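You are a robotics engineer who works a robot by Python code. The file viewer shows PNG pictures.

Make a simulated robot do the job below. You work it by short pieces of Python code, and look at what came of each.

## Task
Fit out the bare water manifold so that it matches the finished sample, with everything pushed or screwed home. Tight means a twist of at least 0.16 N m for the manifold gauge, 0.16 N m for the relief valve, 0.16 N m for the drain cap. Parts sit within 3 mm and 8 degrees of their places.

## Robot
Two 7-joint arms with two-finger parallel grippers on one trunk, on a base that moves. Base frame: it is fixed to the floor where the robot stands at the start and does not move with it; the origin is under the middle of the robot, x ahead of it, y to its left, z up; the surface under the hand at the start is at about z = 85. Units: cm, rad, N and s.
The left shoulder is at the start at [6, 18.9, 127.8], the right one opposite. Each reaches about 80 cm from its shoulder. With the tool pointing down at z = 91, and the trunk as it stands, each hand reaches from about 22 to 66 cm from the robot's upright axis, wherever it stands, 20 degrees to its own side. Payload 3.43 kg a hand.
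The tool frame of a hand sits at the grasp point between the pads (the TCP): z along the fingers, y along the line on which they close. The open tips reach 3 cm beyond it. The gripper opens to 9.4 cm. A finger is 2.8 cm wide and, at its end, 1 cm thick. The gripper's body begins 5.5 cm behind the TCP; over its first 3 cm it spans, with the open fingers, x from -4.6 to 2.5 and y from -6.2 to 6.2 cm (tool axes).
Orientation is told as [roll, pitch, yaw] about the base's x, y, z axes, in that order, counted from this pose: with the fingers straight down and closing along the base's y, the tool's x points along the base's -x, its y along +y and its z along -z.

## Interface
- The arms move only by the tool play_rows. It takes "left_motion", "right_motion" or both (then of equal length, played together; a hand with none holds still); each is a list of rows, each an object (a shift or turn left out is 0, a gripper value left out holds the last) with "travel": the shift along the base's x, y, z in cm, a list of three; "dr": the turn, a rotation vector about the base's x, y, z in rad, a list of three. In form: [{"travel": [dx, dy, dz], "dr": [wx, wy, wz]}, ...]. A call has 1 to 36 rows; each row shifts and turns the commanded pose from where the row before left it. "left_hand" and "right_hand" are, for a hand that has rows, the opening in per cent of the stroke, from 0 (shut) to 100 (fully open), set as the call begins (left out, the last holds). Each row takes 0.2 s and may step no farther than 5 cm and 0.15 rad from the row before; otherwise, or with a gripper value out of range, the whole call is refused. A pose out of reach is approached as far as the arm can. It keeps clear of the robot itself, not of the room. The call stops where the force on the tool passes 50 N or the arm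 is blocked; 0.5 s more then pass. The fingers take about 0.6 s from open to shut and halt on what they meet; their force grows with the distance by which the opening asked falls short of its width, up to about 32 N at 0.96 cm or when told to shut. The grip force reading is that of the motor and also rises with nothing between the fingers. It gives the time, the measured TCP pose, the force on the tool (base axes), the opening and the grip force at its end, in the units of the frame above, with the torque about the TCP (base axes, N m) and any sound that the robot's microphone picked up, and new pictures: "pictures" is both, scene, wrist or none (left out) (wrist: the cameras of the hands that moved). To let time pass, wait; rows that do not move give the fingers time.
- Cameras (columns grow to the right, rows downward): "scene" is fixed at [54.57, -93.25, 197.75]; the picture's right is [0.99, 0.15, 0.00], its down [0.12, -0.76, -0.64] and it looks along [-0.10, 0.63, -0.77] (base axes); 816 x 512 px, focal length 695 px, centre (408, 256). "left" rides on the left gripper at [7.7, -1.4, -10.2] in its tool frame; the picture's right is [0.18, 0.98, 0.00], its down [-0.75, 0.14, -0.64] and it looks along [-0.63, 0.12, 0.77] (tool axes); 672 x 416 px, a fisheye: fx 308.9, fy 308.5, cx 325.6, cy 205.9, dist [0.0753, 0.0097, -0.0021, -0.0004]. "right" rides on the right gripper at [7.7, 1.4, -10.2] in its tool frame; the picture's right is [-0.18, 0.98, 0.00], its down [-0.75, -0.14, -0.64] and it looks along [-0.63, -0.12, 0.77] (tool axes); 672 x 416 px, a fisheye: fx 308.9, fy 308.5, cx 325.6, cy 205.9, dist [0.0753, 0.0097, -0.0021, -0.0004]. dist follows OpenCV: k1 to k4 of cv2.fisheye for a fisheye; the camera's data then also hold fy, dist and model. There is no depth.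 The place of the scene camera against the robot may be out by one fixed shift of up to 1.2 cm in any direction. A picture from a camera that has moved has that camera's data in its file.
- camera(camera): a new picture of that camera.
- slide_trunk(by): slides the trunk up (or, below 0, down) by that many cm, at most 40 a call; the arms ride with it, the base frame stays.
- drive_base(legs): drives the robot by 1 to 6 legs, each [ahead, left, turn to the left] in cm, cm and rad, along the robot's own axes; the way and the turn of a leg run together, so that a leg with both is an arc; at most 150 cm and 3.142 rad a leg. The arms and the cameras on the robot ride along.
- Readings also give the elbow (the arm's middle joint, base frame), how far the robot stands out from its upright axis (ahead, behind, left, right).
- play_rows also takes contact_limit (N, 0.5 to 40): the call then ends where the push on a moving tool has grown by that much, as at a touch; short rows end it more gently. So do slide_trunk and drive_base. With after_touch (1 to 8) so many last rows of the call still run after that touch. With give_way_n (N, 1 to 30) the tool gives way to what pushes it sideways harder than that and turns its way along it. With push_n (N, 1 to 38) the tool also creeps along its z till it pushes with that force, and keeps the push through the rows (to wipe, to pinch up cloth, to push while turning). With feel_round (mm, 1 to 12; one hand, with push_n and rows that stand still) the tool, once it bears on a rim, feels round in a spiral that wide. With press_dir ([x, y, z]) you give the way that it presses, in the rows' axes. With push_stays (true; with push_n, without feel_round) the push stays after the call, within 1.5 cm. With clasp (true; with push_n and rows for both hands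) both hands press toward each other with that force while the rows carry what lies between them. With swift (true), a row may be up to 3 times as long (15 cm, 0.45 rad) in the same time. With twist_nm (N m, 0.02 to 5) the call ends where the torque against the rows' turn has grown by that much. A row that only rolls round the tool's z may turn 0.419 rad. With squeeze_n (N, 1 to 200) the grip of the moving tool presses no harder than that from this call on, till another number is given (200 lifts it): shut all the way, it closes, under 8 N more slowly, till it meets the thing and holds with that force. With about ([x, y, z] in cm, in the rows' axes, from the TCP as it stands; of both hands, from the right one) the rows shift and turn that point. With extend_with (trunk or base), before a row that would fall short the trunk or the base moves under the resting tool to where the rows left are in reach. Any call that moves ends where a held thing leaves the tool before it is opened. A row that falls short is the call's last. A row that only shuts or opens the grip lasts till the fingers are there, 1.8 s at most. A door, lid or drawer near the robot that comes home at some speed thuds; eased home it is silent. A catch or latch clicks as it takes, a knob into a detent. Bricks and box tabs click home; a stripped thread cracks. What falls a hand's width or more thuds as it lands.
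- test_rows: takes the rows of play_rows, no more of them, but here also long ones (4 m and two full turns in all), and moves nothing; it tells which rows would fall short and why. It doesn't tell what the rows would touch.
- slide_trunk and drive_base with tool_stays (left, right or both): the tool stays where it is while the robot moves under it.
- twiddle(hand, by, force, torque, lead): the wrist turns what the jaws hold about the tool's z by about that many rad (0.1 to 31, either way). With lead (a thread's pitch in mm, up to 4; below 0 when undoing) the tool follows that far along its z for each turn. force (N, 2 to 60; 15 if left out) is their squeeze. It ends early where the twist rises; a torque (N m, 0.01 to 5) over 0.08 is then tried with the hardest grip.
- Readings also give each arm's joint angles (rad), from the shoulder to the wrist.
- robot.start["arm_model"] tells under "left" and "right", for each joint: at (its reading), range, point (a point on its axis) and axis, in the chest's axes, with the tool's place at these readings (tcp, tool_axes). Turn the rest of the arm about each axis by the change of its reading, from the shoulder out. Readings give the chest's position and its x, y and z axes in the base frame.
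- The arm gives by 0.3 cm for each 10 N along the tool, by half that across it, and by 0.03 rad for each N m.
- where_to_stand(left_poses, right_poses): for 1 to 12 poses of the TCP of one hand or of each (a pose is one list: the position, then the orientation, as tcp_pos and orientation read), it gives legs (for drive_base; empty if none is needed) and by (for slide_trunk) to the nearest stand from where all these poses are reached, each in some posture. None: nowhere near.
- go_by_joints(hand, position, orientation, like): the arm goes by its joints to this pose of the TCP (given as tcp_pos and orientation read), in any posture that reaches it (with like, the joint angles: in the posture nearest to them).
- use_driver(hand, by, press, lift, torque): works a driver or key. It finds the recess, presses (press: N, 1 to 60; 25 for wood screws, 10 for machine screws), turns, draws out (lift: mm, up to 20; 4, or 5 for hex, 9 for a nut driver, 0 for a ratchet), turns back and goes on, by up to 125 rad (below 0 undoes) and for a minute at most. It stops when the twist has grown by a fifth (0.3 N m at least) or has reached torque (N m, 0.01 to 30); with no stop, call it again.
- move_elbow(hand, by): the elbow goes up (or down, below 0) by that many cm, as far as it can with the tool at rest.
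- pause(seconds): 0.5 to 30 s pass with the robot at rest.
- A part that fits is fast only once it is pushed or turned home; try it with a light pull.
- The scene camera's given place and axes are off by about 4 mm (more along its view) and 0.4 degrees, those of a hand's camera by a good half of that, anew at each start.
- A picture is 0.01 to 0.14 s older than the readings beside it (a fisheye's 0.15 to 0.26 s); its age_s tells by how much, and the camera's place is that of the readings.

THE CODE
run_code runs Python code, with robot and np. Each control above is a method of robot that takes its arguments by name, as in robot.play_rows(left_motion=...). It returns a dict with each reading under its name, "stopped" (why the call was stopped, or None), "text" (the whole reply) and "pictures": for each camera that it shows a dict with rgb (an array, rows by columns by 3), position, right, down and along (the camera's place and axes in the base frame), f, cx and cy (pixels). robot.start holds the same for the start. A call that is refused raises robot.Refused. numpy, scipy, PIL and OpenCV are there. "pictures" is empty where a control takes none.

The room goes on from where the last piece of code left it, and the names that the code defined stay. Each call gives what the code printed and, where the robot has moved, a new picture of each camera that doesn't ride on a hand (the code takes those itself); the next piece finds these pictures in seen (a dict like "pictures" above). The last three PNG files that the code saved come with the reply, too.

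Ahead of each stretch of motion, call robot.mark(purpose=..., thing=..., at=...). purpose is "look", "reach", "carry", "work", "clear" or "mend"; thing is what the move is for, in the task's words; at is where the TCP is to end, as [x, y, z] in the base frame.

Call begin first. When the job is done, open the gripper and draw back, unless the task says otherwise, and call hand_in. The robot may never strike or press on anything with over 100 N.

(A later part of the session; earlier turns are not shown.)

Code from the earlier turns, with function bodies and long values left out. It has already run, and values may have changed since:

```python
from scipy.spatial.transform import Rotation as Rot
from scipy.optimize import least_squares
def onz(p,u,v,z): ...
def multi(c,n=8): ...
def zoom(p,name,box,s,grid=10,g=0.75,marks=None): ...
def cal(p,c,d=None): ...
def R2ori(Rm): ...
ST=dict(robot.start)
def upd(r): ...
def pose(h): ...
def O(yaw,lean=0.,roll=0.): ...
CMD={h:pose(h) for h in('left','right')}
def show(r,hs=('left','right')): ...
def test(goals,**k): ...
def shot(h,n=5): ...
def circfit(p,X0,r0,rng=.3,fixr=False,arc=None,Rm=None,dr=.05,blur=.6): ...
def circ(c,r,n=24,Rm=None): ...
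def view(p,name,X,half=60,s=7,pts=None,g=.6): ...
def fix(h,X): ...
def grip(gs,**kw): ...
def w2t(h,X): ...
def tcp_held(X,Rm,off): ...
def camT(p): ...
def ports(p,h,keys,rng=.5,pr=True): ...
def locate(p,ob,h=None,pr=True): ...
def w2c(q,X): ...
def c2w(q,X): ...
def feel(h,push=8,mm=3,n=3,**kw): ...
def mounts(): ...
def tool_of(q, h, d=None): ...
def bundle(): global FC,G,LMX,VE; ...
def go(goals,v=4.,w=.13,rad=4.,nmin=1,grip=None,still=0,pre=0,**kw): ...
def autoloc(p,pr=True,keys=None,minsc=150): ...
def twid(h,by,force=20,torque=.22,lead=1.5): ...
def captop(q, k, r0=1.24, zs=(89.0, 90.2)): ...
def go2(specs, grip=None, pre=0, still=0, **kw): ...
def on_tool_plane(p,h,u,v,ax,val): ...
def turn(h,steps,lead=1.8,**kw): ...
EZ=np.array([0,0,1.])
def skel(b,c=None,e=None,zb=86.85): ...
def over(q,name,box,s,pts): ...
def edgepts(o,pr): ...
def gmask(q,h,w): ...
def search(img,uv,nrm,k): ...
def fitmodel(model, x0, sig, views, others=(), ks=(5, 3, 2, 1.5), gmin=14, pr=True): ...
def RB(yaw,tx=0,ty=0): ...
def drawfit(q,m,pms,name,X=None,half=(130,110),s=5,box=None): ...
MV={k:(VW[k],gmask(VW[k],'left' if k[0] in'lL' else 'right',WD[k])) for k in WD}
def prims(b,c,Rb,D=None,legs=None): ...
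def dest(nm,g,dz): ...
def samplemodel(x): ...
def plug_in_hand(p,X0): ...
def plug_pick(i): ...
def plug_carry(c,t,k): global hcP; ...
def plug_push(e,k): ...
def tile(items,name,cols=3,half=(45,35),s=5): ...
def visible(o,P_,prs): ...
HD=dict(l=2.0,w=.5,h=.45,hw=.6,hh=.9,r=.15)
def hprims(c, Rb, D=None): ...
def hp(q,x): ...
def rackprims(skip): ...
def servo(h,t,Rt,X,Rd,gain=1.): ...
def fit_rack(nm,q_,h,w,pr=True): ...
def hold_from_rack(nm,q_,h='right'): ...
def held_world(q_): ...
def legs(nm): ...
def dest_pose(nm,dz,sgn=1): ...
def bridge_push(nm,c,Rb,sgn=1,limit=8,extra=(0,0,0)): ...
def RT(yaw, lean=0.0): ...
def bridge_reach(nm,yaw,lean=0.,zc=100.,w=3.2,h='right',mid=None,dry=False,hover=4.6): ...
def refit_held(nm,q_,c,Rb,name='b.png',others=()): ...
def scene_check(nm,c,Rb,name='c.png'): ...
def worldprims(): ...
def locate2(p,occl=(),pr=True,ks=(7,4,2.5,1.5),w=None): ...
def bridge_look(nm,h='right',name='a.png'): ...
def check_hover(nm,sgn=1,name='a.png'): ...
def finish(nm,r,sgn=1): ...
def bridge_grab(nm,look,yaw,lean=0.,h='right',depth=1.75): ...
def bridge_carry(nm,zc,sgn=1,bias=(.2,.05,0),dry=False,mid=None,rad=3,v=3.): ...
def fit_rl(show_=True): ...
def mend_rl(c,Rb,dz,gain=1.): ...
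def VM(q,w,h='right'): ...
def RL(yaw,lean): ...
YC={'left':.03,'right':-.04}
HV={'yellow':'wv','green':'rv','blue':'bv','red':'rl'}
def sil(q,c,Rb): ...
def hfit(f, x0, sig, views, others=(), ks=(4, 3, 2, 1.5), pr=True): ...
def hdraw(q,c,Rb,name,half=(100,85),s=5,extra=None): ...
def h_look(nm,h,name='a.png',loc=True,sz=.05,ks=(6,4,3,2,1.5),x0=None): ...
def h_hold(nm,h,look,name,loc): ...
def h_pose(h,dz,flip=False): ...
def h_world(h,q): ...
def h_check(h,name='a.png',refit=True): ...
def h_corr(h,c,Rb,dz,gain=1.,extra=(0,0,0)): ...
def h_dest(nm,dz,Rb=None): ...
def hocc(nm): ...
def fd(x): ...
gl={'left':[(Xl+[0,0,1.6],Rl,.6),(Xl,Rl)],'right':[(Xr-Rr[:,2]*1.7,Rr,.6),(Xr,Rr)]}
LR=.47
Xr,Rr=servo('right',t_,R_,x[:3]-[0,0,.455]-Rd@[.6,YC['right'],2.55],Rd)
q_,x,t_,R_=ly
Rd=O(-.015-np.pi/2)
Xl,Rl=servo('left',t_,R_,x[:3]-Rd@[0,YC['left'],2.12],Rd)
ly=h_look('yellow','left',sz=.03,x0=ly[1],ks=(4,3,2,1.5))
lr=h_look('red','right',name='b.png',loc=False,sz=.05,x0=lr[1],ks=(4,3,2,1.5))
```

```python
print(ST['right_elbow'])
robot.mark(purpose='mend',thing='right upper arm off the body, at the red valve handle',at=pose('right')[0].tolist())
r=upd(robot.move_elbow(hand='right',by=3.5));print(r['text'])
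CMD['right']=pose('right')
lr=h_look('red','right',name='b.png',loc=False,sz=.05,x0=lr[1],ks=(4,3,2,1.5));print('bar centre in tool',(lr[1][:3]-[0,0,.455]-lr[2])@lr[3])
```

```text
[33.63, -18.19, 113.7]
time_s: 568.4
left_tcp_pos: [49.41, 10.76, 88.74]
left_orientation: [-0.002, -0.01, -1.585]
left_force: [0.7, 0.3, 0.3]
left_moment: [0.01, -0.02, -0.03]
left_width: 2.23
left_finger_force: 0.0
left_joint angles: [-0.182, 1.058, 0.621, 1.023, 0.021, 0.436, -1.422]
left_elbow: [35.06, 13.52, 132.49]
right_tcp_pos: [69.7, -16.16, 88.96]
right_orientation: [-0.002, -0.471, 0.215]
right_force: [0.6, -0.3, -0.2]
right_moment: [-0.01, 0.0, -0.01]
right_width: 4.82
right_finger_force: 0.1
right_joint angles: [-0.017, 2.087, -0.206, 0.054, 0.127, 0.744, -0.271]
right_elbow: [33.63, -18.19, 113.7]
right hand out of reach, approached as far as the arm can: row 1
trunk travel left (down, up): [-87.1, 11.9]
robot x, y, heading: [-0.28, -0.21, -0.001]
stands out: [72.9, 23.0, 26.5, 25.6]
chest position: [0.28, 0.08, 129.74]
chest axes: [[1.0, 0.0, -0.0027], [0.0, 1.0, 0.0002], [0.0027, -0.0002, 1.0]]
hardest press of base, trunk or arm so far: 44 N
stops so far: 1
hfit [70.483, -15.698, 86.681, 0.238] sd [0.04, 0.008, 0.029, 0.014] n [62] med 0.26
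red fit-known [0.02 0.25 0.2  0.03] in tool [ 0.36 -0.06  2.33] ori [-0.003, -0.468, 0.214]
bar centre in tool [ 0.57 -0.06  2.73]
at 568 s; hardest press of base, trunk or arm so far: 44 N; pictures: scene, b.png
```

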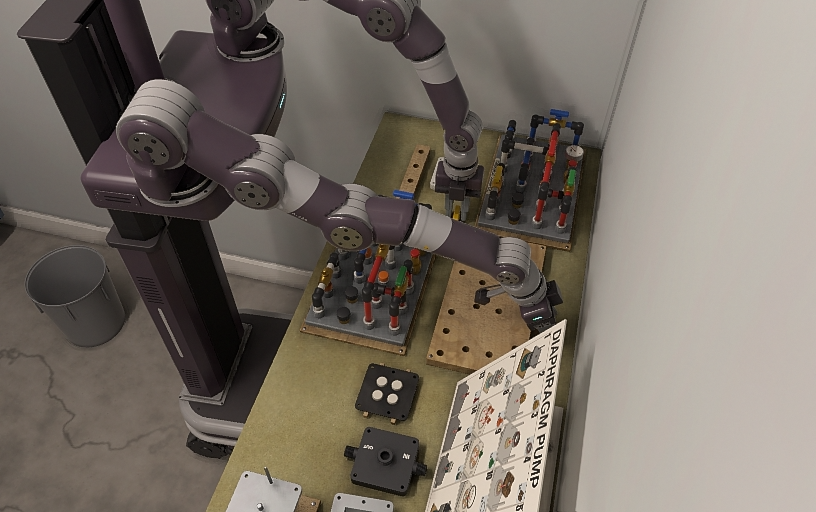

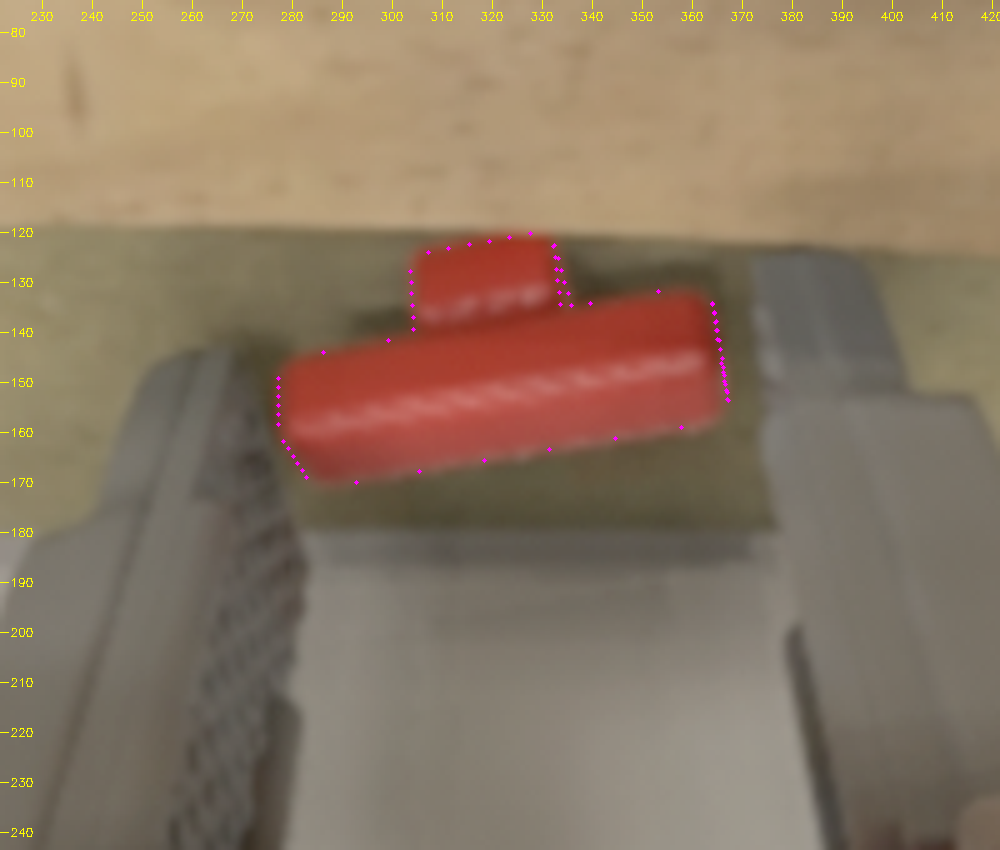

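```python
print([k for k in ST.keys()])
AM=robot.start['arm_model']['right']
def FK(qj,h='right',allpts=False):
    M=robot.start['arm_model'][h];R_=np.eye(3);t_=np.zeros(3);pts=[]
    for i in range(7):
        a=np.array(M['axis'][i]);a/=np.linalg.norm(a);p_=np.array(M['point'][i]);pts.append(R_@p_+t_);Ri=Rot.from_rotvec(a*(qj[i]-M['at'][i])).as_matrix()
        t_=R_@(p_-Ri@p_)+t_;R_=R_@Ri
    C=np.array(ST['chest position']);A=np.array(ST['chest axes']).T
    X=C+A@(R_@np.array(M['tcp'])+t_);Rt=A@R_@np.array(M['tool_axes']).T
    return (X,Rt,np.array([C+A@p for p in pts])) if allpts else (X,Rt)
qn=np.array(ST['right_joint angles']);X,Rt,pts=FK(qn,allpts=True);print(X,R2ori(Rt),pose('right')[0],R2ori(pose('right')[1]));print(pts)
off=pose('right')[0]-X
def IK(Xt,Rt,q0,j3=None):
    def f(qj):
        X,R_=FK(qj);return np.r_[X+off-Xt,Rot.from_matrix(R_@Rt.T).as_rotvec()*30,(qj-q0)*.02,0 if j3 is None else qj[2]-j3]
    return least_squares(f,q0).x
for Xt,yw,j3 in(([60,-15,100],.1,.05),([54,-14,103],0.05,.1),([45,-13,106],0,.2)):
    Rt=RL(yw,LR);qt=IK(np.array(Xt),Rt,np.array([0,1.1,.1,1.3,.1,0.2,-.2]),j3);print('target',Xt,np.round(qt,3))
    for s in(0,.02,.05,.1,.2,.3,.4,.6,.8,1): X,R_=FK(qn+s*(qt-qn));print('  ',s,X+off,R2ori(R_))
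```

```text
['stopped', 'text', 'time_s', 'left_tcp_pos', 'left_orientation', 'left_force', 'left_moment', 'left_width', 'left_finger_force', 'left_joint angles', 'left_elbow', 'right_tcp_pos', 'right_orientation', 'right_force', 'right_moment', 'right_width', 'right_finger_force', 'right_joint angles', 'right_elbow', 'trunk travel left (down, up)', 'robot x, y, heading', 'stands out', 'chest position', 'chest axes', 'pictures', 'arm_model', "left joints allow a turn about the tool's z of", "right joints allow a turn about the tool's z of", 'left_mean force', 'right_mean force', 'stopped in row 9 (left hand)', 'the left tool went since the first touch', 'stopped in row 3 (left hand)', 'fingers rolled', 'strokes', 'stopped in row 12 (left hand)', 'stopped in row 6 (right hand)', 'stopped in row 14 (left hand)', 'stopped in row 13 (right hand)', 'stopped in row 7 (right hand)', 'heard', 'stopped in row 13 (left hand)', 'stopped in row 6 (left hand)', 'stopped in row 15 (left hand)', 'stopped in row 14 (right hand)', 'stopped in row 9 (right hand)', 'right hand out of reach, approached as far as the arm can', 'the right upper arm leant on something, up to 47 N', 'hardest press of base, trunk or arm so far', 'stops so far', 'stopped in row 4 (right hand)']
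[ 69.6  -15.92  89.05] [-0.   -0.47  0.22] [ 69.7  -16.16  88.96] [-0.   -0.47  0.21]
[[  6.12 -18.76 119.77]
 [  6.13 -18.75 129.77]
 [ 19.93 -18.52 121.91]
 [ 33.97 -18.29 113.74]
 [ 43.28 -18.12 113.89]
 [ 60.46 -17.83 107.3 ]
 [ 63.58 -17.18 101.07]]
target [60, -15, 100] [-0.07  1.07  0.05  1.57 -0.63 -0.02  0.6 ]
   0 [ 69.7  -16.16  88.96] [-0.   -0.47  0.22]
   0.02 [ 69.88 -16.33  89.04] [-0.01 -0.47  0.21]
   0.05 [ 70.12 -16.56  89.17] [-0.02 -0.47  0.2 ]
   0.1 [ 70.45 -16.93  89.44] [-0.04 -0.46  0.18]
   0.2 [ 70.85 -17.51  90.16] [-0.07 -0.46  0.16]
   0.3 [ 70.89 -17.91  91.07] [-0.1  -0.46  0.14]
   0.4 [ 70.57 -18.1   92.14] [-0.12 -0.46  0.13]
   0.6 [ 68.78 -17.84  94.59] [-0.12 -0.48  0.12]
   0.8 [ 65.31 -16.77  97.26] [-0.08 -0.48  0.11]
   1 [ 60. -15. 100.] [-0.   -0.47  0.1 ]
target [54, -14, 103] [-0.12  0.87  0.1   1.86  0.19 -0.16 -0.13]
   0 [ 69.7  -16.16  88.96] [-0.   -0.47  0.22]
   0.02 [ 69.91 -16.05  89.08] [-0.   -0.47  0.21]
   0.05 [ 70.2  -15.88  89.28] [ 0.   -0.47  0.21]
   0.1 [ 70.55 -15.6   89.66] [ 0.   -0.47  0.2 ]
   0.2 [ 70.86 -15.08  90.58] [ 0.01 -0.47  0.18]
   0.3 [ 70.6  -14.61  91.7 ] [ 0.02 -0.47  0.16]
   0.4 [ 69.79 -14.21  92.98] [ 0.02 -0.47  0.14]
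   0.6 [ 66.53 -13.67  95.99] [ 0.02 -0.47  0.1 ]
   0.8 [ 61.19 -13.57  99.39] [ 0.01 -0.47  0.07]
   1 [ 54. -14. 103.] [ 0.   -0.47  0.05]
target [45, -13, 106] [-0.2   0.63  0.2   2.19  0.27 -0.35 -0.07]
   0 [ 69.7  -16.16  88.96] [-0.   -0.47  0.22]
   0.02 [ 69.94 -15.93  89.09] [-0.   -0.47  0.21]
   0.05 [ 70.25 -15.58  89.32] [ 0.   -0.47  0.2 ]
   0.1 [ 70.6  -15.01  89.76] [ 0.01 -0.47  0.19]
   0.2 [ 70.71 -13.95  90.86] [ 0.03 -0.47  0.16]
   0.3 [ 70.01 -13.    92.22] [ 0.04 -0.47  0.14]
   0.4 [ 68.51 -12.23  93.81] [ 0.05 -0.47  0.11]
   0.6 [ 63.23 -11.34  97.53] [ 0.05 -0.47  0.06]
   0.8 [ 55.22 -11.54 101.69] [ 0.03 -0.47  0.02]
   1 [ 45. -13. 106.] [ 0.   -0.47  0.  ]
at 568 s; hardest press of base, trunk or arm so far: 44 N; pictures: none, as the robot has not moved
```

```python
MV['rB']=lr[0]
robot.mark(purpose='reach',thing='yellow valve handle (left hand) and red valve handle (right hand)',at=pose('right')[0].tolist())
grip({'left':0,'right':0});print(ST['text'][:0])
h_hold('yellow','left',ly,'a.png',False);h_hold('red','right',lr,'b.png',False)
```

```text
t 569.4 stopped: None
  left [49.38 10.73 88.8 ] [-0.002, -0.01, -1.585] F [-0.5, -0.6, 1.9] M [-0.02, 0.02, -0.02] w 1.09 gf 31.8 err [-0.03 -0.03  0.06] j [-0.18  1.06  0.62  1.02  0.02  0.44 -1.42]
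  right [ 69.74 -16.05  89.04] [-0.002, -0.468, 0.214] F [-0.1, 0.4, -0.8] M [-0.01, -0.04, 0.01] w 4.09 gf 31.8 err [0.04 0.11 0.08] j [-0.02  2.08 -0.2   0.07  0.13  0.74 -0.27]
  TEXT: left joints allow a turn about the tool's z of: [1.571, -4.363] | right joints allow a turn about the tool's z of: [3.316, -1.047] | hardest press of base, trunk or arm so far: 44 N | stops so far: 1

hfit [-0.014, 0.071, 0.001, 0.001, -0.0, 0.01] sd [0.041, 0.026, 0.039, 0.01, 0.015, 0.021] n [19] med 0.49
yellow in tool [0.15 0.01 2.13] [-3.133, -0.004, 1.56]
hfit [0.044, 0.015, 0.004, 0.006, -0.001, -0.029] sd [0.052, 0.019, 0.034, 0.011, 0.015, 0.022] n [26] med 0.35
red in tool [ 0.32 -0.04  2.34] [-3.135, -0.466, -3.137]
at 569 s; hardest press of base, trunk or arm so far: 44 N; pictures: scene, a.png, b.png
```

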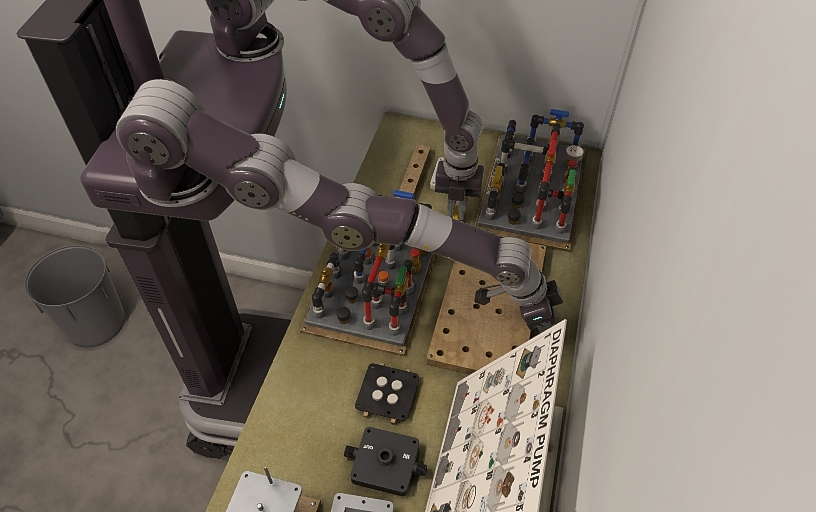

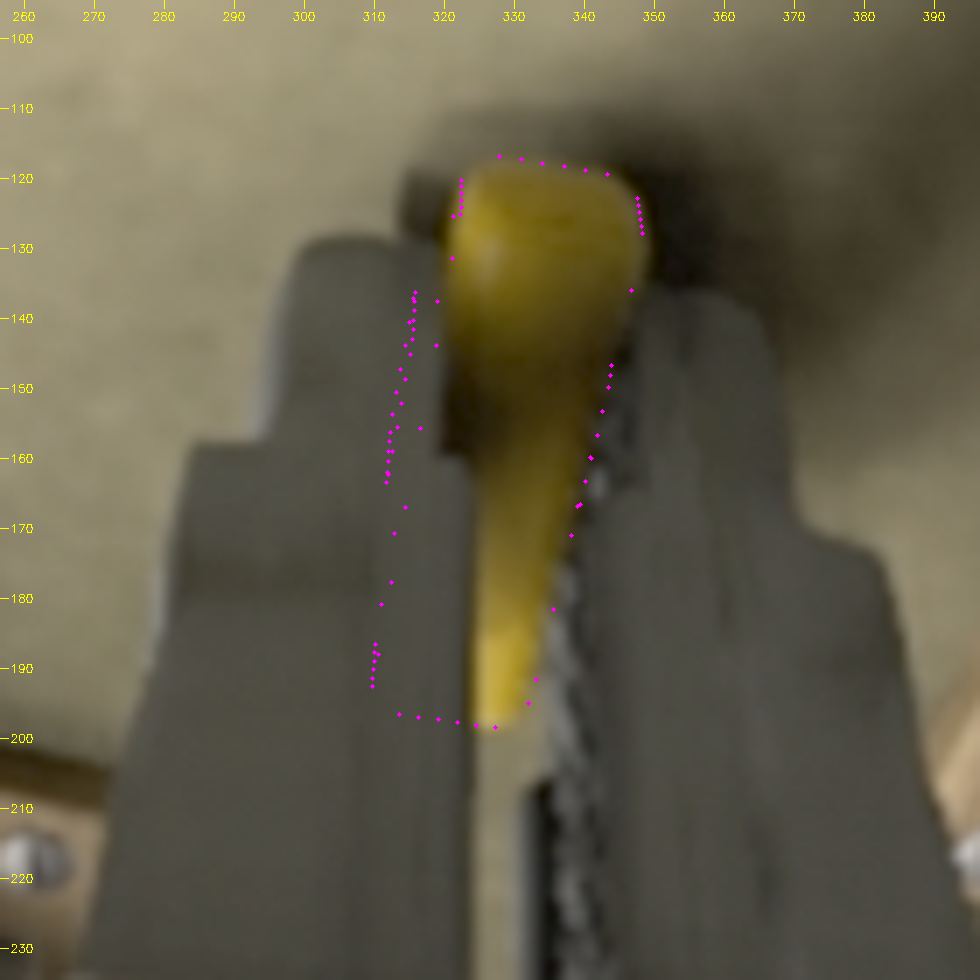

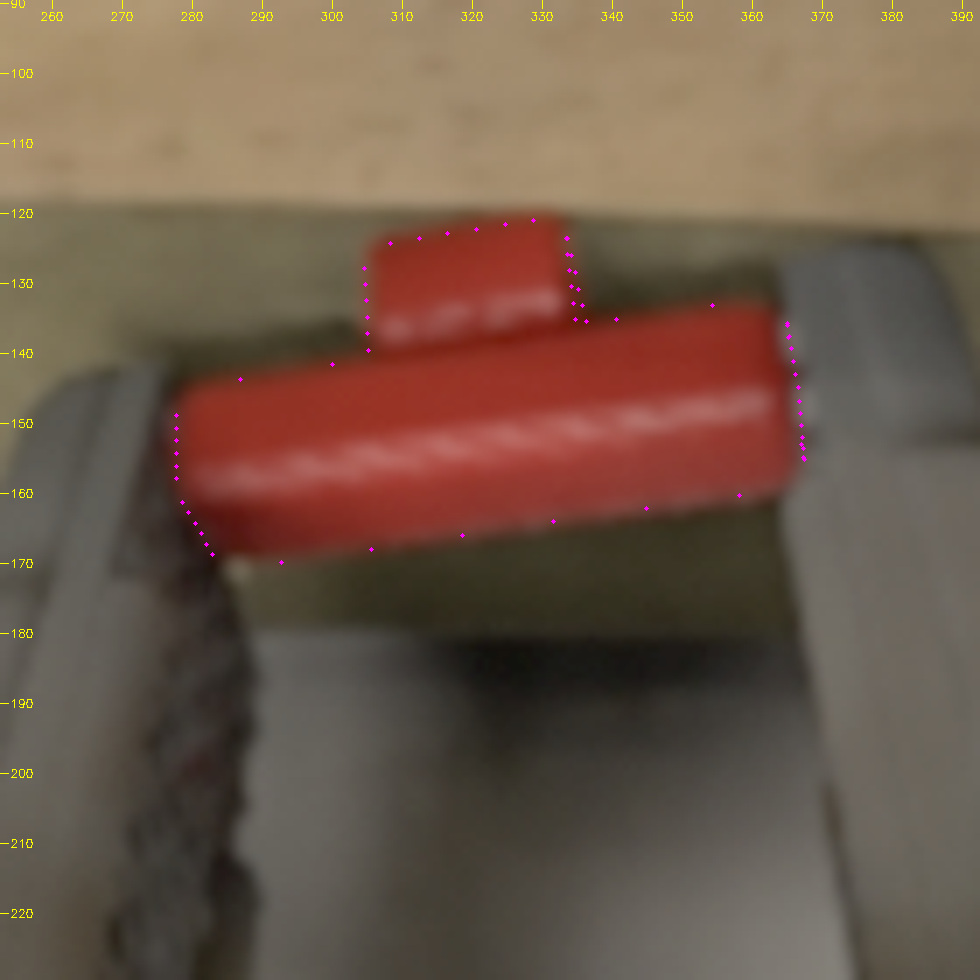

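```python
MV['rG']=cal(shot('right'),'right');MV['yG']=cal(shot('left'),'left')
qn=np.array(ST['right_joint angles']);off=pose('right')[0]-FK(qn)[0]
Xt=np.array([47,-13.3,108.]);Rt=RL(-.02,LR);qt=IK(Xt,Rt,np.array([-.15,.7,.1,2.1,.25,-.3,-.1]),.1);print(np.round(qt,3))
for s in(0,.02,.05,.1,.2,.3,.4,.6,.8,1): X,R_=FK(qn+s*(qt-qn));print('  ',s,X+off,R2ori(R_))
Xh,Rh=h_pose('right',1.8);print(Xh,R2ori(Rh))
robot.mark(purpose='carry',thing='red valve handle',at=(Xh-[0,0,1.8]).tolist())
try:
    r=upd(robot.go_by_joints(hand='right',position=Xt.tolist(),orientation=R2ori(Rt).tolist(),like=qt.tolist()));print(r['text']);CMD['right']=(Xt,Rt)
except robot.Refused as e: print('refused',e)
```

```text
[-0.18  0.64  0.1   2.19  0.36 -0.26 -0.17]
   0 [ 69.74 -16.05  89.04] [-0.   -0.47  0.21]
   0.02 [ 70.01 -15.81  89.26] [ 0.   -0.47  0.21]
   0.05 [ 70.35 -15.46  89.6 ] [ 0.01 -0.47  0.2 ]
   0.1 [ 70.77 -14.9   90.24] [ 0.02 -0.47  0.19]
   0.2 [ 71.04 -13.84  91.73] [ 0.04 -0.47  0.16]
   0.3 [ 70.53 -12.92  93.45] [ 0.05 -0.48  0.13]
   0.4 [ 69.25 -12.18  95.35] [ 0.06 -0.47  0.11]
   0.6 [ 64.45 -11.38  99.52] [ 0.06 -0.47  0.05]
   0.8 [ 56.88 -11.71 103.85] [ 0.04 -0.47  0.01]
   1 [ 47.  -13.3 108. ] [ 0.   -0.47 -0.02]
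[ 36.83 -11.31 104.57] [-0.01 -0.47 -0.09]
refused it found no way there; nothing moved
at 569 s; hardest press of base, trunk or arm so far: 44 N; pictures: scene
```

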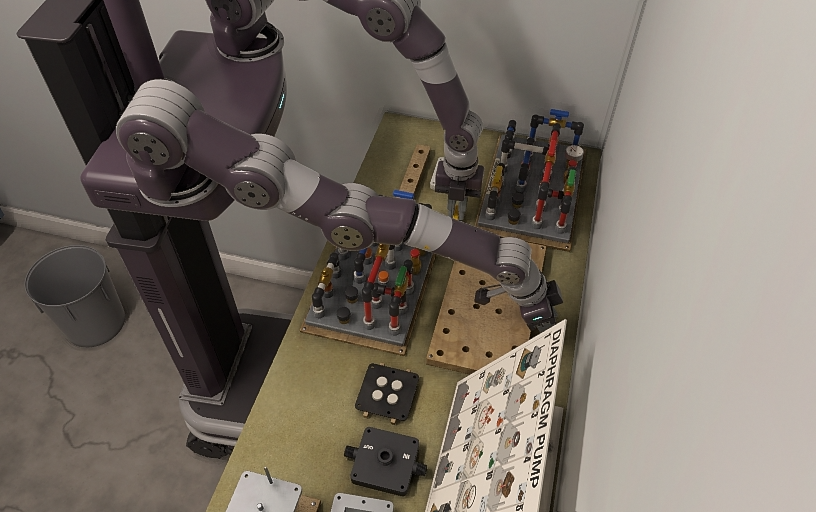

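```python
CMD['right']=pose('right');p0,R0=CMD['right'];X,R_,pts=FK(np.array(ST['right_joint angles']),allpts=True);S_,W_=pts[1],pts[5];ax=np.cross(W_-S_,EZ);ax/=np.linalg.norm(ax)
def wp(a,e): v_=Rot.from_rotvec(ax*a).apply(W_-S_);return p0+(S_+v_*(1+e/np.linalg.norm(v_))-W_)
wps=[(wp(.02,.1),R0,.3),(wp(.05,.2),R0,.5),(wp(.09,.25),R0)];print([w[0] for w in wps])
test({'right':wps},v=1.)
```

```text
[array([ 70.27, -16.04,  90.1 ]), array([ 70.98, -16.03,  91.72]), array([ 71.78, -16.02,  93.95])]
{'right': 7}
every row is in reach
at 569 s; hardest press of base, trunk or arm so far: 44 N; pictures: scene
```

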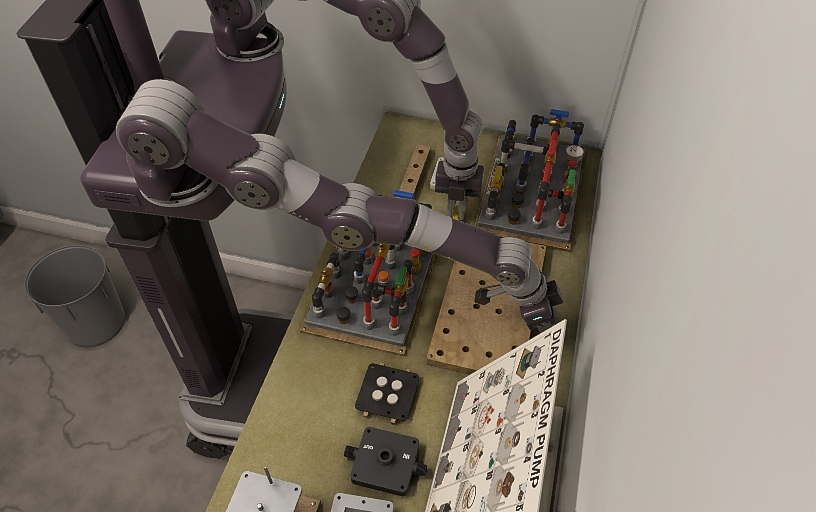

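```python
robot.mark(purpose='carry',thing='red valve handle',at=(Xh-[0,0,1.8]).tolist())
r=go({'right':wps},v=1.);print(ST['right_elbow'],ST['chest position'])
qn=np.array(ST['right_joint angles']);off=pose('right')[0]-FK(qn)[0]
Xt=np.array([46,-13.3,107.]);Rt=RL(-.02,LR);qt=IK(Xt,Rt,np.array([-.15,.7,.1,2.1,.25,-.3,-.1]),.1);print(np.round(qt,3))
for s in(0,.02,.05,.1,.2,.3,.4,.6,.8,1): X,R_=FK(qn+s*(qt-qn));print('  ',s,X+off,R2ori(R_))
q=cal(shot('right'),'right');hdraw(q,*h_world('right',q),'b.png',(110,90),4)
```

```text
t 570.0 stopped: stopped in row 1 (right hand): the arm was blocked (arm near the robot's body); the commanded pose is now the measured one
  right [ 69.74 -16.05  89.05] [-0.002, -0.468, 0.214] F [1.0, 0.0, 0.1] M [0.02, 0.01, 0.01] w 4.09 gf 32.2 err [0. 0. 0.] j [-0.02  2.08 -0.2   0.07  0.13  0.74 -0.27]
  TEXT: right joints allow a turn about the tool's z of: [3.316, -2.618] | hardest press of base, trunk or arm so far: 44 N | stops so far: 2 | stopped in row 1 (right hand): the arm was blocked (arm near the robot's body); the commanded pose is now the measured one
[34.17, -18.26, 113.94] [0.24, 0.08, 129.74]
[-0.19  0.66  0.1   2.22  0.3  -0.31 -0.11]
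   0 [ 69.74 -16.05  89.05] [-0.   -0.47  0.21]
   0.02 [ 69.99 -15.82  89.22] [ 0.   -0.47  0.21]
   0.05 [ 70.31 -15.49  89.5 ] [ 0.01 -0.47  0.2 ]
   0.1 [ 70.68 -14.94  90.03] [ 0.02 -0.47  0.19]
   0.2 [ 70.85 -13.92  91.29] [ 0.03 -0.47  0.16]
   0.3 [ 70.23 -13.02  92.81] [ 0.05 -0.47  0.13]
   0.4 [ 68.83 -12.29  94.53] [ 0.05 -0.47  0.1 ]
   0.6 [ 63.79 -11.5   98.45] [ 0.06 -0.47  0.05]
   0.8 [ 56.02 -11.79 102.71] [ 0.04 -0.47  0.01]
   1 [ 46.  -13.3 107. ] [ 0.   -0.47 -0.02]
at 570 s; hardest press of base, trunk or arm so far: 44 N; pictures: scene, b.png
```

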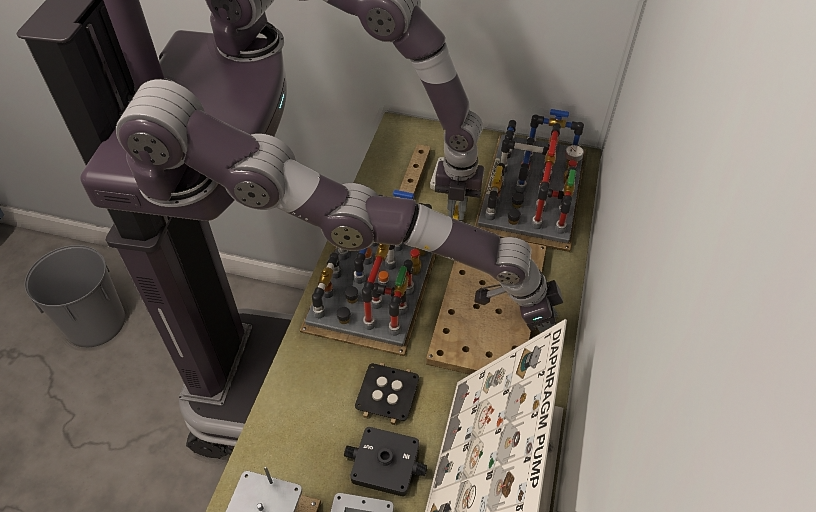

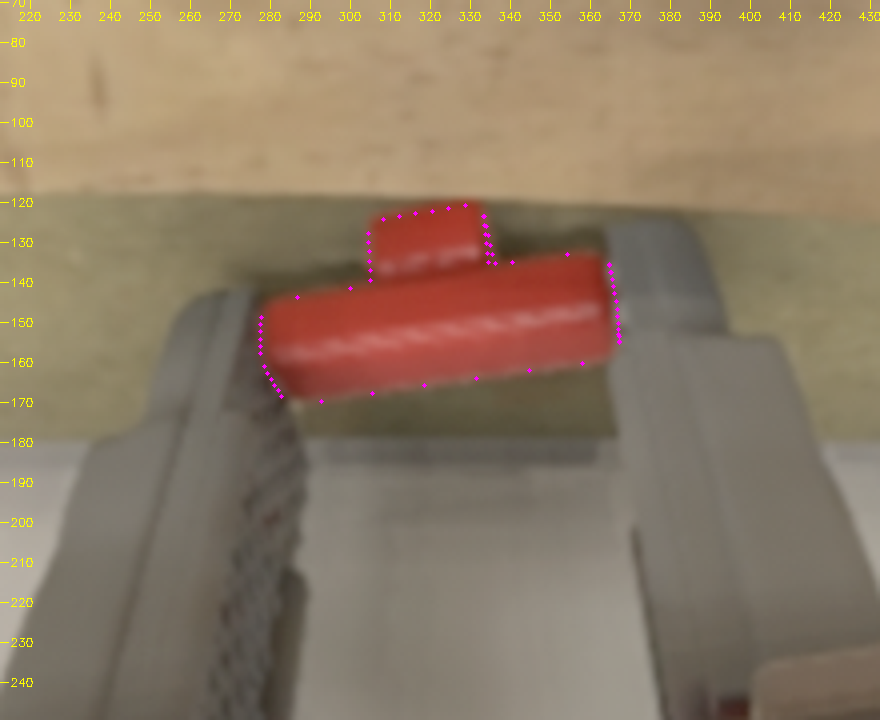

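```python
CMD['right']=pose('right');p0,R0=CMD['right'];X,R_,pts=FK(np.array(ST['right_joint angles']),allpts=True);S_,W_=pts[1],pts[5];print(np.linalg.norm(W_-S_))
P3=[p0,wp(.035,.3),wp(.07,.35),wp(.09,.35)];rows=[{'travel':(P3[i+1]-P3[i]).tolist()} for i in range(3)]
print(robot.test_rows(right_motion=rows)['text'])
robot.mark(purpose='mend',thing='right upper arm off the body, with the red valve handle',at=P3[-1].tolist())
r=upd(robot.play_rows(right_motion=rows));CMD['right']=pose('right');show(r,['right']);print(ST['right_elbow'],ST['chest position'])
```

```text
58.8509502901361
every row is in reach
t 571.2 stopped: None
  right [ 71.79 -15.98  93.72] [-0.002, -0.468, 0.214] F [0.1, -0.2, 0.2] M [-0.01, -0.03, -0.02] w 4.09 gf 31.9 err [0. 0. 0.] j [-0.02  1.94 -0.21  0.18  0.12  0.77 -0.27]
  TEXT: right joints allow a turn about the tool's z of: [3.316, -2.618] | hardest press of base, trunk or arm so far: 44 N | stops so far: 2
[36.09, -18.51, 118.0] [0.26, 0.07, 129.74]
at 571 s; hardest press of base, trunk or arm so far: 44 N; pictures: scene
```

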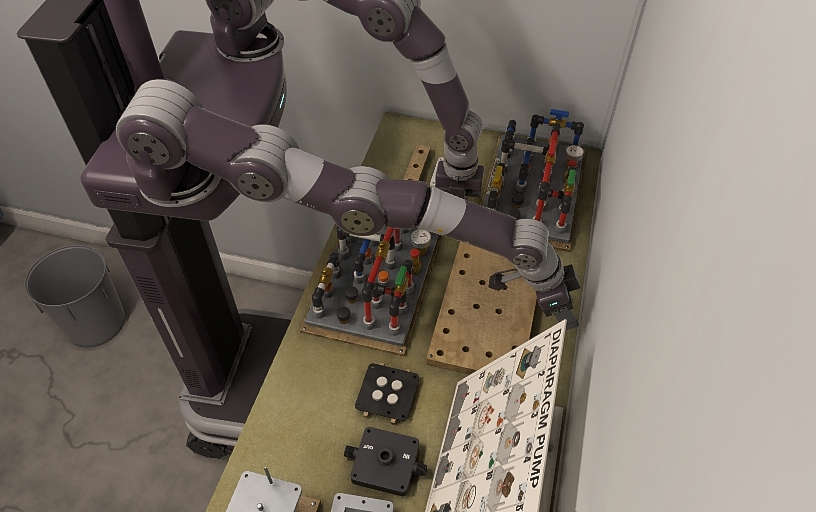

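```python
qn=np.array(ST['right_joint angles']);off=pose('right')[0]-FK(qn)[0]
Xt=np.array([44,-13.,106.5]);Rt=RL(-.04,LR);qt=IK(Xt,Rt,np.array([-.15,.7,.1,2.1,.25,-.3,-.1]),.15);print(np.round(qt,3))
mx=0
for s in(0,.02,.05,.1,.15,.2,.3,.4,.6,.8,.9,1): X,R_=FK(qn+s*(qt-qn));print('  ',s,X+off,R2ori(R_));mx=max(mx,X[0]+off[0])
q=cal(shot('right'),'right');hdraw(q,*h_world('right',q),'b.png',(110,90),4)
print('wall foot',[onz(MV['rG'],u,179.5,84.9) for u in(230,300,350,425)])
```

```text
[-0.22  0.63  0.15  2.26  0.32 -0.37 -0.07]
   0 [ 71.79 -15.98  93.72] [-0.   -0.47  0.21]
   0.02 [ 71.91 -15.7   93.81] [ 0.   -0.47  0.21]
   0.05 [ 72.04 -15.3   93.95] [ 0.01 -0.47  0.2 ]
   0.1 [ 72.09 -14.64  94.24] [ 0.02 -0.47  0.18]
   0.15 [ 71.96 -14.02  94.58] [ 0.03 -0.47  0.17]
   0.2 [ 71.63 -13.43  94.97] [ 0.04 -0.47  0.15]
   0.3 [ 70.43 -12.39  95.9 ] [ 0.06 -0.47  0.12]
   0.4 [ 68.49 -11.56  97.  ] [ 0.06 -0.47  0.09]
   0.6 [ 62.55 -10.73  99.68] [ 0.07 -0.47  0.03]
   0.8 [ 54.21 -11.17 102.89] [ 0.05 -0.46 -0.01]
   0.9 [ 49.3  -11.91 104.65] [ 0.03 -0.47 -0.03]
   1 [ 44.  -13.  106.5] [ 0.   -0.47 -0.04]
wall foot [array([ 75.  , -21.19,  84.9 ]), array([ 75.49, -16.83,  84.9 ]), array([ 75.8, -13.6,  84.9]), array([76.21, -8.26, 84.9 ])]
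at 571 s; hardest press of base, trunk or arm so far: 44 N; pictures: b.png
```

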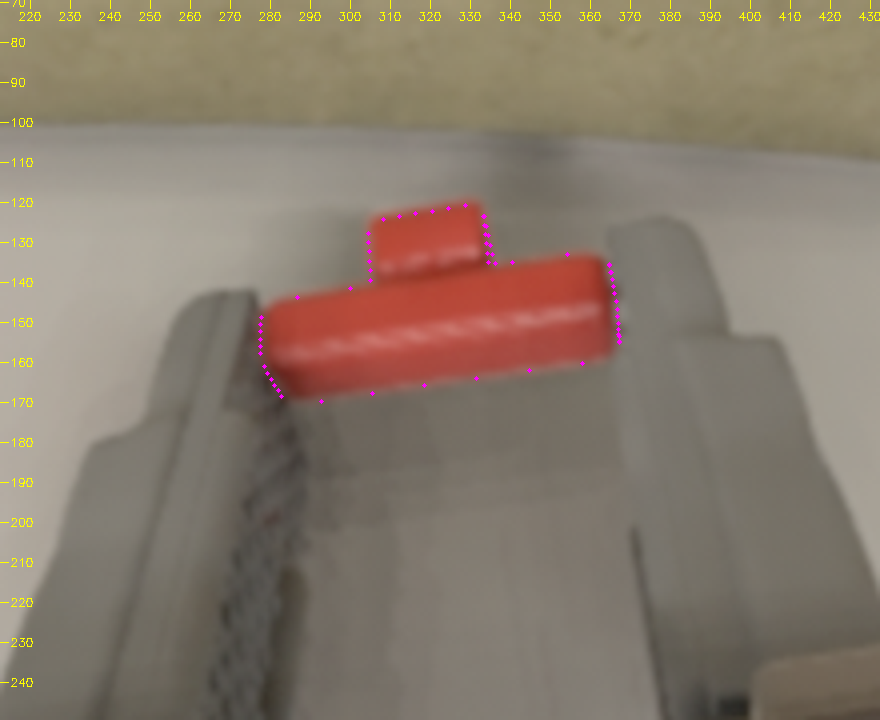

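```python
robot.mark(purpose='carry',thing='red valve handle',at=(Xh-[0,0,1.8]).tolist())
try:
    r=upd(robot.go_by_joints(hand='right',position=Xt.tolist(),orientation=R2ori(Rt).tolist(),like=qt.tolist()));print(r['text']);CMD['right']=(Xt,Rt)
except robot.Refused as e: print('refused',e)
```

```text
refused it found no way there; nothing moved
at 571 s; hardest press of base, trunk or arm so far: 44 N; pictures: scene
```

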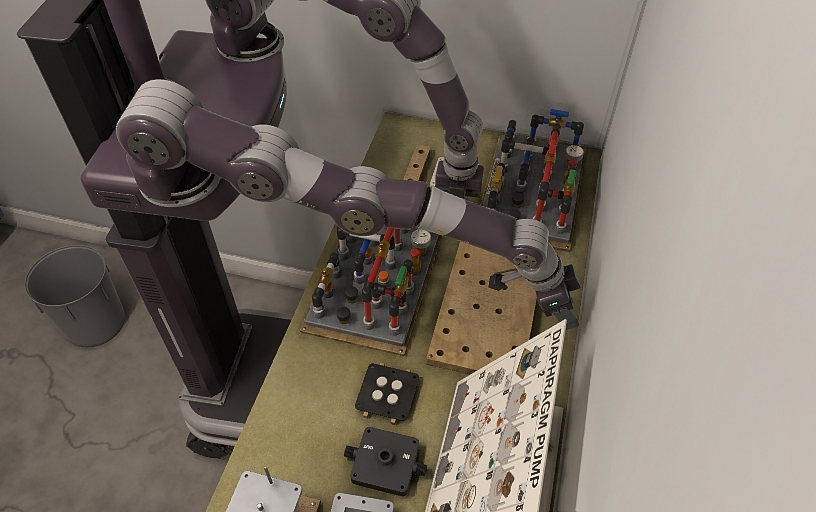

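```python
done=False
for Xt,yw in(([54,-16,104],.05),([62,-16.5,100],.12),([67,-16,98],.2)):
    Xt=np.array(Xt,float);Rt=RL(yw,LR);qt=IK(Xt,Rt,np.array([-.05,1.1,.05,1.4,.2,.1,-.3]),.05)
    path=np.array([FK(qn+s*(qt-qn))[0]+off for s in np.linspace(0,1,21)]);print(Xt,np.round(qt,2),'max x',path[:,0].max(),'min z',path[:,2].min(),'y',path[:,1].min(),path[:,1].max())
    if path[:,0].max()>72.4 or path[:,1].min()<-17.5: continue
    try:
        r=upd(robot.go_by_joints(hand='right',position=Xt.tolist(),orientation=R2ori(Rt).tolist(),like=qt.tolist()));print(r['text']);CMD['right']=(Xt,Rt);done=True;break
    except robot.Refused as e: print('refused',e)
```

```text
[ 54. -16. 104.] [-0.06  0.86  0.05  1.91  0.04 -0.15 -0.03] max x 72.15407203092006 min z 93.72 y -15.999988272523643 -15.880324136903722
time_s: 574.4
left_tcp_pos: [49.38, 10.7, 88.8]
left_orientation: [-0.002, -0.01, -1.585]
left_force: [-0.6, 0.5, 1.2]
left_moment: [-0.03, 0.0, 0.0]
left_width: 1.09
left_finger_force: 31.7
left_joint angles: [-0.183, 1.058, 0.62, 1.021, 0.021, 0.44, -1.421]
left_elbow: [34.9, 13.35, 132.53]
right_tcp_pos: [54.11, -16.08, 103.89]
right_orientation: [0.0, -0.47, 0.05]
right_force: [0.0, 0.0, 0.0]
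right_moment: [0.04, -0.01, 0.03]
right_width: 4.09
right_finger_force: 31.9
right_joint angles: [-0.065, 0.709, 0.351, 1.73, 0.066, -0.12, -0.054]
right_elbow: [31.79, -17.08, 146.77]
trunk travel left (down, up): [-87.1, 11.9]
robot x, y, heading: [-0.28, -0.21, -0.001]
stands out: [56.7, 23.0, 26.5, 25.9]
chest position: [0.25, -0.01, 129.69]
chest axes: [[1.0, 0.0, -0.0024], [0.0, 1.0, 0.0002], [0.0024, -0.0002, 1.0]]
hardest press of base, trunk or arm so far: 44 N
stops so far: 2
at 574 s; hardest press of base, trunk or arm so far: 44 N; pictures: scene
```

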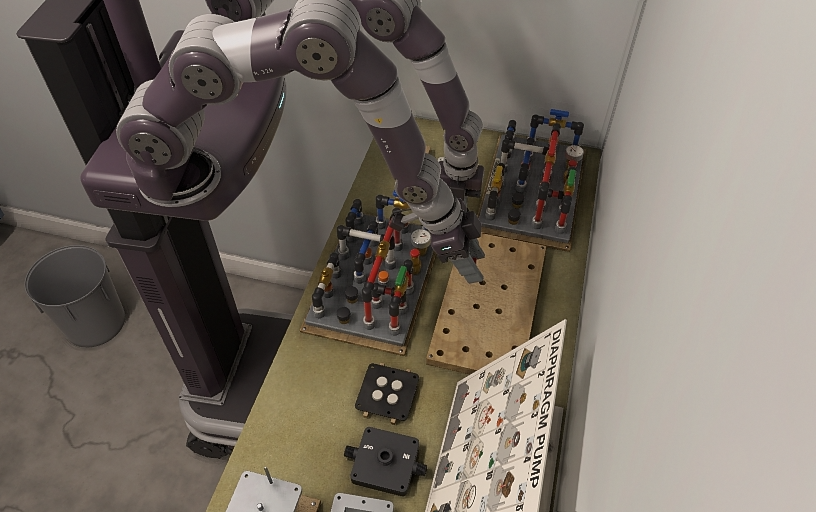

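```python
Sx=cal(multi('scene',6),'scene')
zoom(Sx,'a.png',(60,0,500,300),3,grid=20,marks=None)
for z in(108,112,116,120): print(z,[onz(Sx,u,v,z) for u,v in((283,105),(286,85),(275,135),(250,175),(222,207),(205,219))])
Xh,Rh=h_pose('right',1.8);print(Xh,Xh+Rh@[7.7,1.4,-10.2],Xh-20.5*Rh[:,2])
test({'right':[(Xh+[5,-1,2.2],Rh,4),(Xh+[0,0,1.5],Rh,1.5),(Xh-[0,0,2.6],Rh)]},v=3.)
off=pose('right')[0]-FK(np.array(ST['right_joint angles']))[0]
for j3 in(.3,.6,.9): qq=IK(Xh-[0,0,1.8],Rh,np.array(ST['right_joint angles']),j3);print(np.round(qq,2),FK(qq,allpts=True)[2][2:])
```

```text
108 [array([ 12.84,  14.25, 108.  ]), array([ 11.69,  20.71, 108.  ]), array([ 13.79,   5.14, 108.  ]), array([ 12.35,  -6.32, 108.  ]), array([  9.9 , -14.88, 108.  ]), array([  7.93, -18.1 , 108.  ])]
112 [array([ 14.76,   9.44, 112.  ]), array([ 13.65,  15.6 , 112.  ]), array([ 15.66,   0.73, 112.  ]), array([ 14.28, -10.22, 112.  ]), array([ 11.95, -18.39, 112.  ]), array([ 10.06, -21.46, 112.  ])]
116 [array([ 16.67,   4.62, 116.  ]), array([ 15.62,  10.49, 116.  ]), array([ 17.54,  -3.68, 116.  ]), array([ 16.22, -14.11, 116.  ]), array([ 14. , -21.9, 116. ]), array([ 12.2 , -24.83, 116.  ])]
120 [array([ 18.59,  -0.2 , 120.  ]), array([ 17.59,   5.38, 120.  ]), array([ 19.41,  -8.09, 120.  ]), array([ 18.16, -18.01, 120.  ]), array([ 16.04, -25.41, 120.  ]), array([ 14.33, -28.19, 120.  ])]
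[ 36.83 -11.31 104.57] [ 25.56  -8.75 110.21] [ 27.67 -10.25 122.88]
{'right': 9}
every row is in reach
[-0.39  0.66  0.3   2.37  0.37 -0.65  0.14] [[ 15.17 -15.1  142.21]
 [ 29.06  -9.37 148.38]
 [ 30.64  -8.7  139.22]
 [ 27.29 -10.08 121.18]
 [ 30.42 -10.44 114.93]]
[-0.39  0.47  0.6   2.19  0.41 -0.58  0.09] [[ 12.76 -16.1  143.88]
 [ 27.16 -10.15 148.45]
 [ 29.37  -9.23 139.44]
 [ 27.29 -10.08 121.18]
 [ 30.42 -10.44 114.93]]
[-0.39  0.26  0.9   2.    0.49 -0.48 -0.  ] [[  9.84 -17.31 145.08]
 [ 24.56 -11.23 148.28]
 [ 27.62  -9.95 139.57]
 [ 27.29 -10.08 121.18]
 [ 30.42 -10.44 114.93]]
at 574 s; hardest press of base, trunk or arm so far: 44 N; pictures: scene, a.png
```

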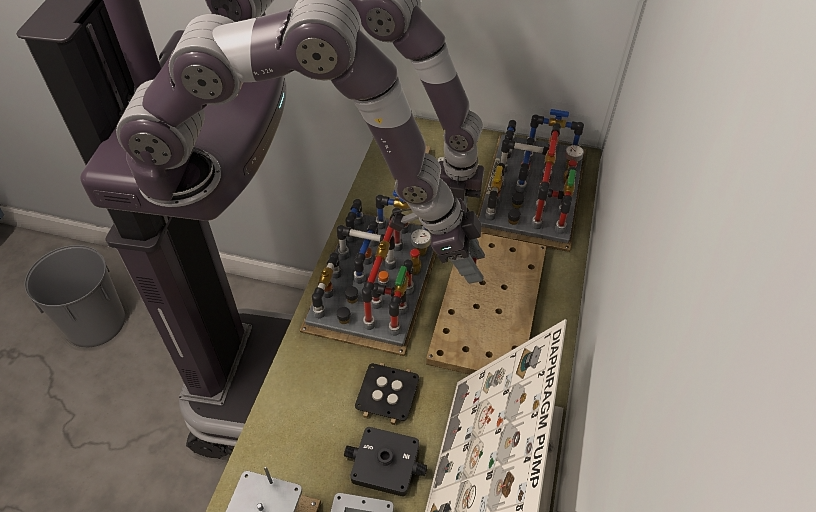

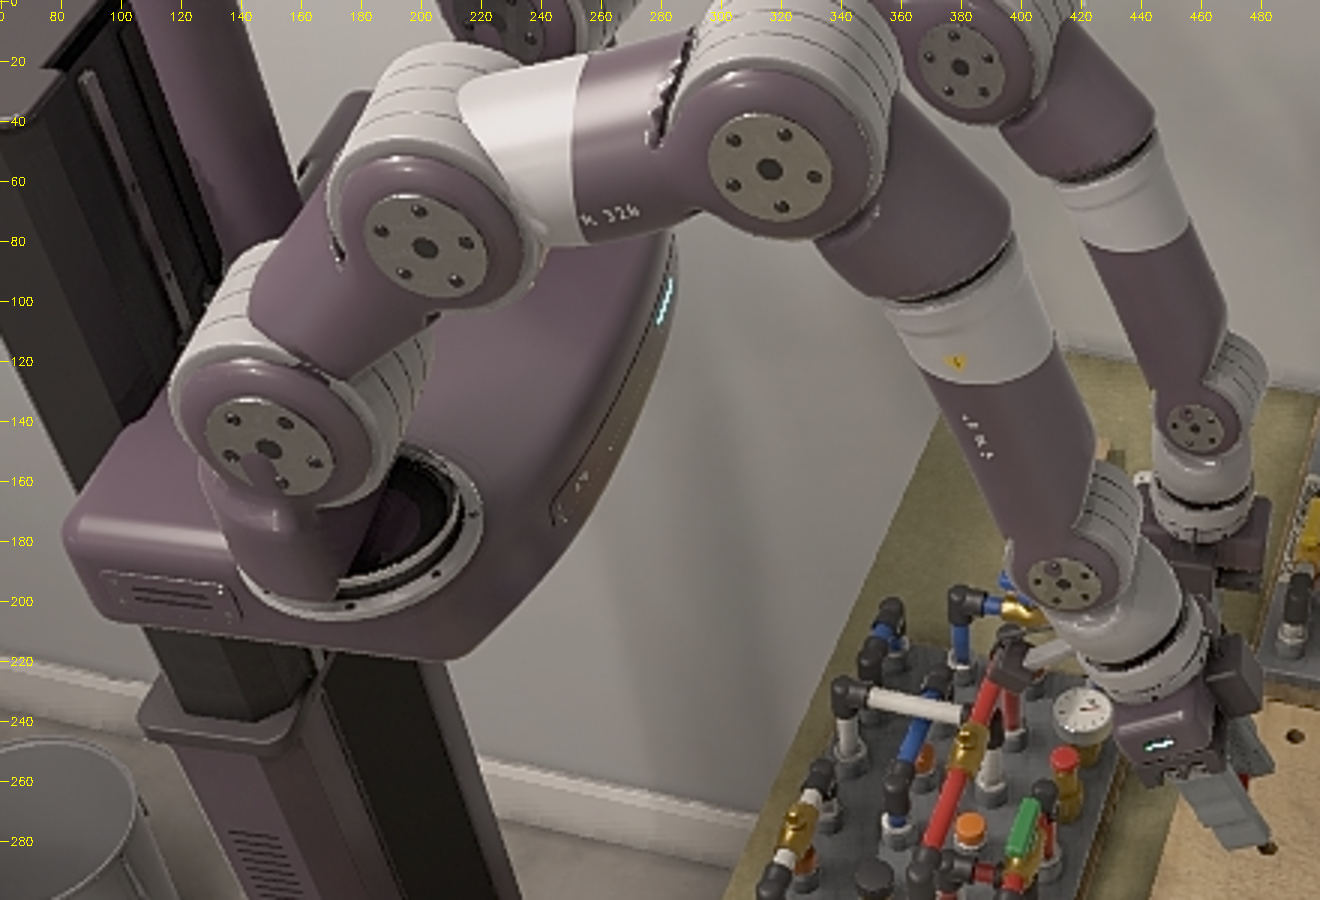

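```python
Xh,Rh=h_pose('right',1.7);Xh=Xh-[.15,.1,0]
robot.mark(purpose='carry',thing='red valve handle',at=(Xh-[0,0,1.6]).tolist())
go({'right':[(Xh+[0,0,2.0],Rh,2.),(Xh,Rh)]},v=3.)
qr,cr,Rbr=h_check('right','b.png');MV['rH']=qr
def side(c,Rb,nm='red',name='c.png'):
    Sx=cal(multi('scene',12),'scene');pm=hprims(c,Rb);P_,_=edgepts(Sx['position'],pm);P_=P_[visible(Sx['position'],P_,[pm])]
    cv=dest(HV[nm],G,2.19)[0];view(Sx,name,c-[0,0,1.5],(22,24),20,np.vstack([P_,circ(cv+[0,0,2.15],.33,8),circ(cv+[0,0,1.35],.56,10)]));return Sx
Sx=side(cr,Rbr)
```

```text
t 576.4 stopped: None
  right [ 36.81 -11.43 104.35] [-0.009, -0.461, -0.097] F [-1.0, 0.8, -0.4] M [-0.01, -0.02, -0.02] w 4.09 gf 31.4 err [ 0.13 -0.02 -0.12] j [-0.38  0.39  0.58  2.23  0.45 -0.51  0.03]
  TEXT: right joints allow a turn about the tool's z of: [3.665, -2.967] | hardest press of base, trunk or arm so far: 44 N | stops so far: 2
locate2 shift [-0.16  0.03 -0.19] rot [-0.0025, -0.0034, -0.002] n 776 med 0.52
hfit [-0.027, 0.007, -0.037, -0.003, 0.002, -0.022] sd [0.05, 0.014, 0.035, 0.009, 0.01, 0.018] n [33] med 0.38
red handle-home [-0.186, 0.073, 1.578] hub bottom [-0.19, 0.071, 1.578] rot [-0.0008, 0.0023, -0.003]
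at 576 s; hardest press of base, trunk or arm so far: 44 N; pictures: scene, b.png, c.png
```

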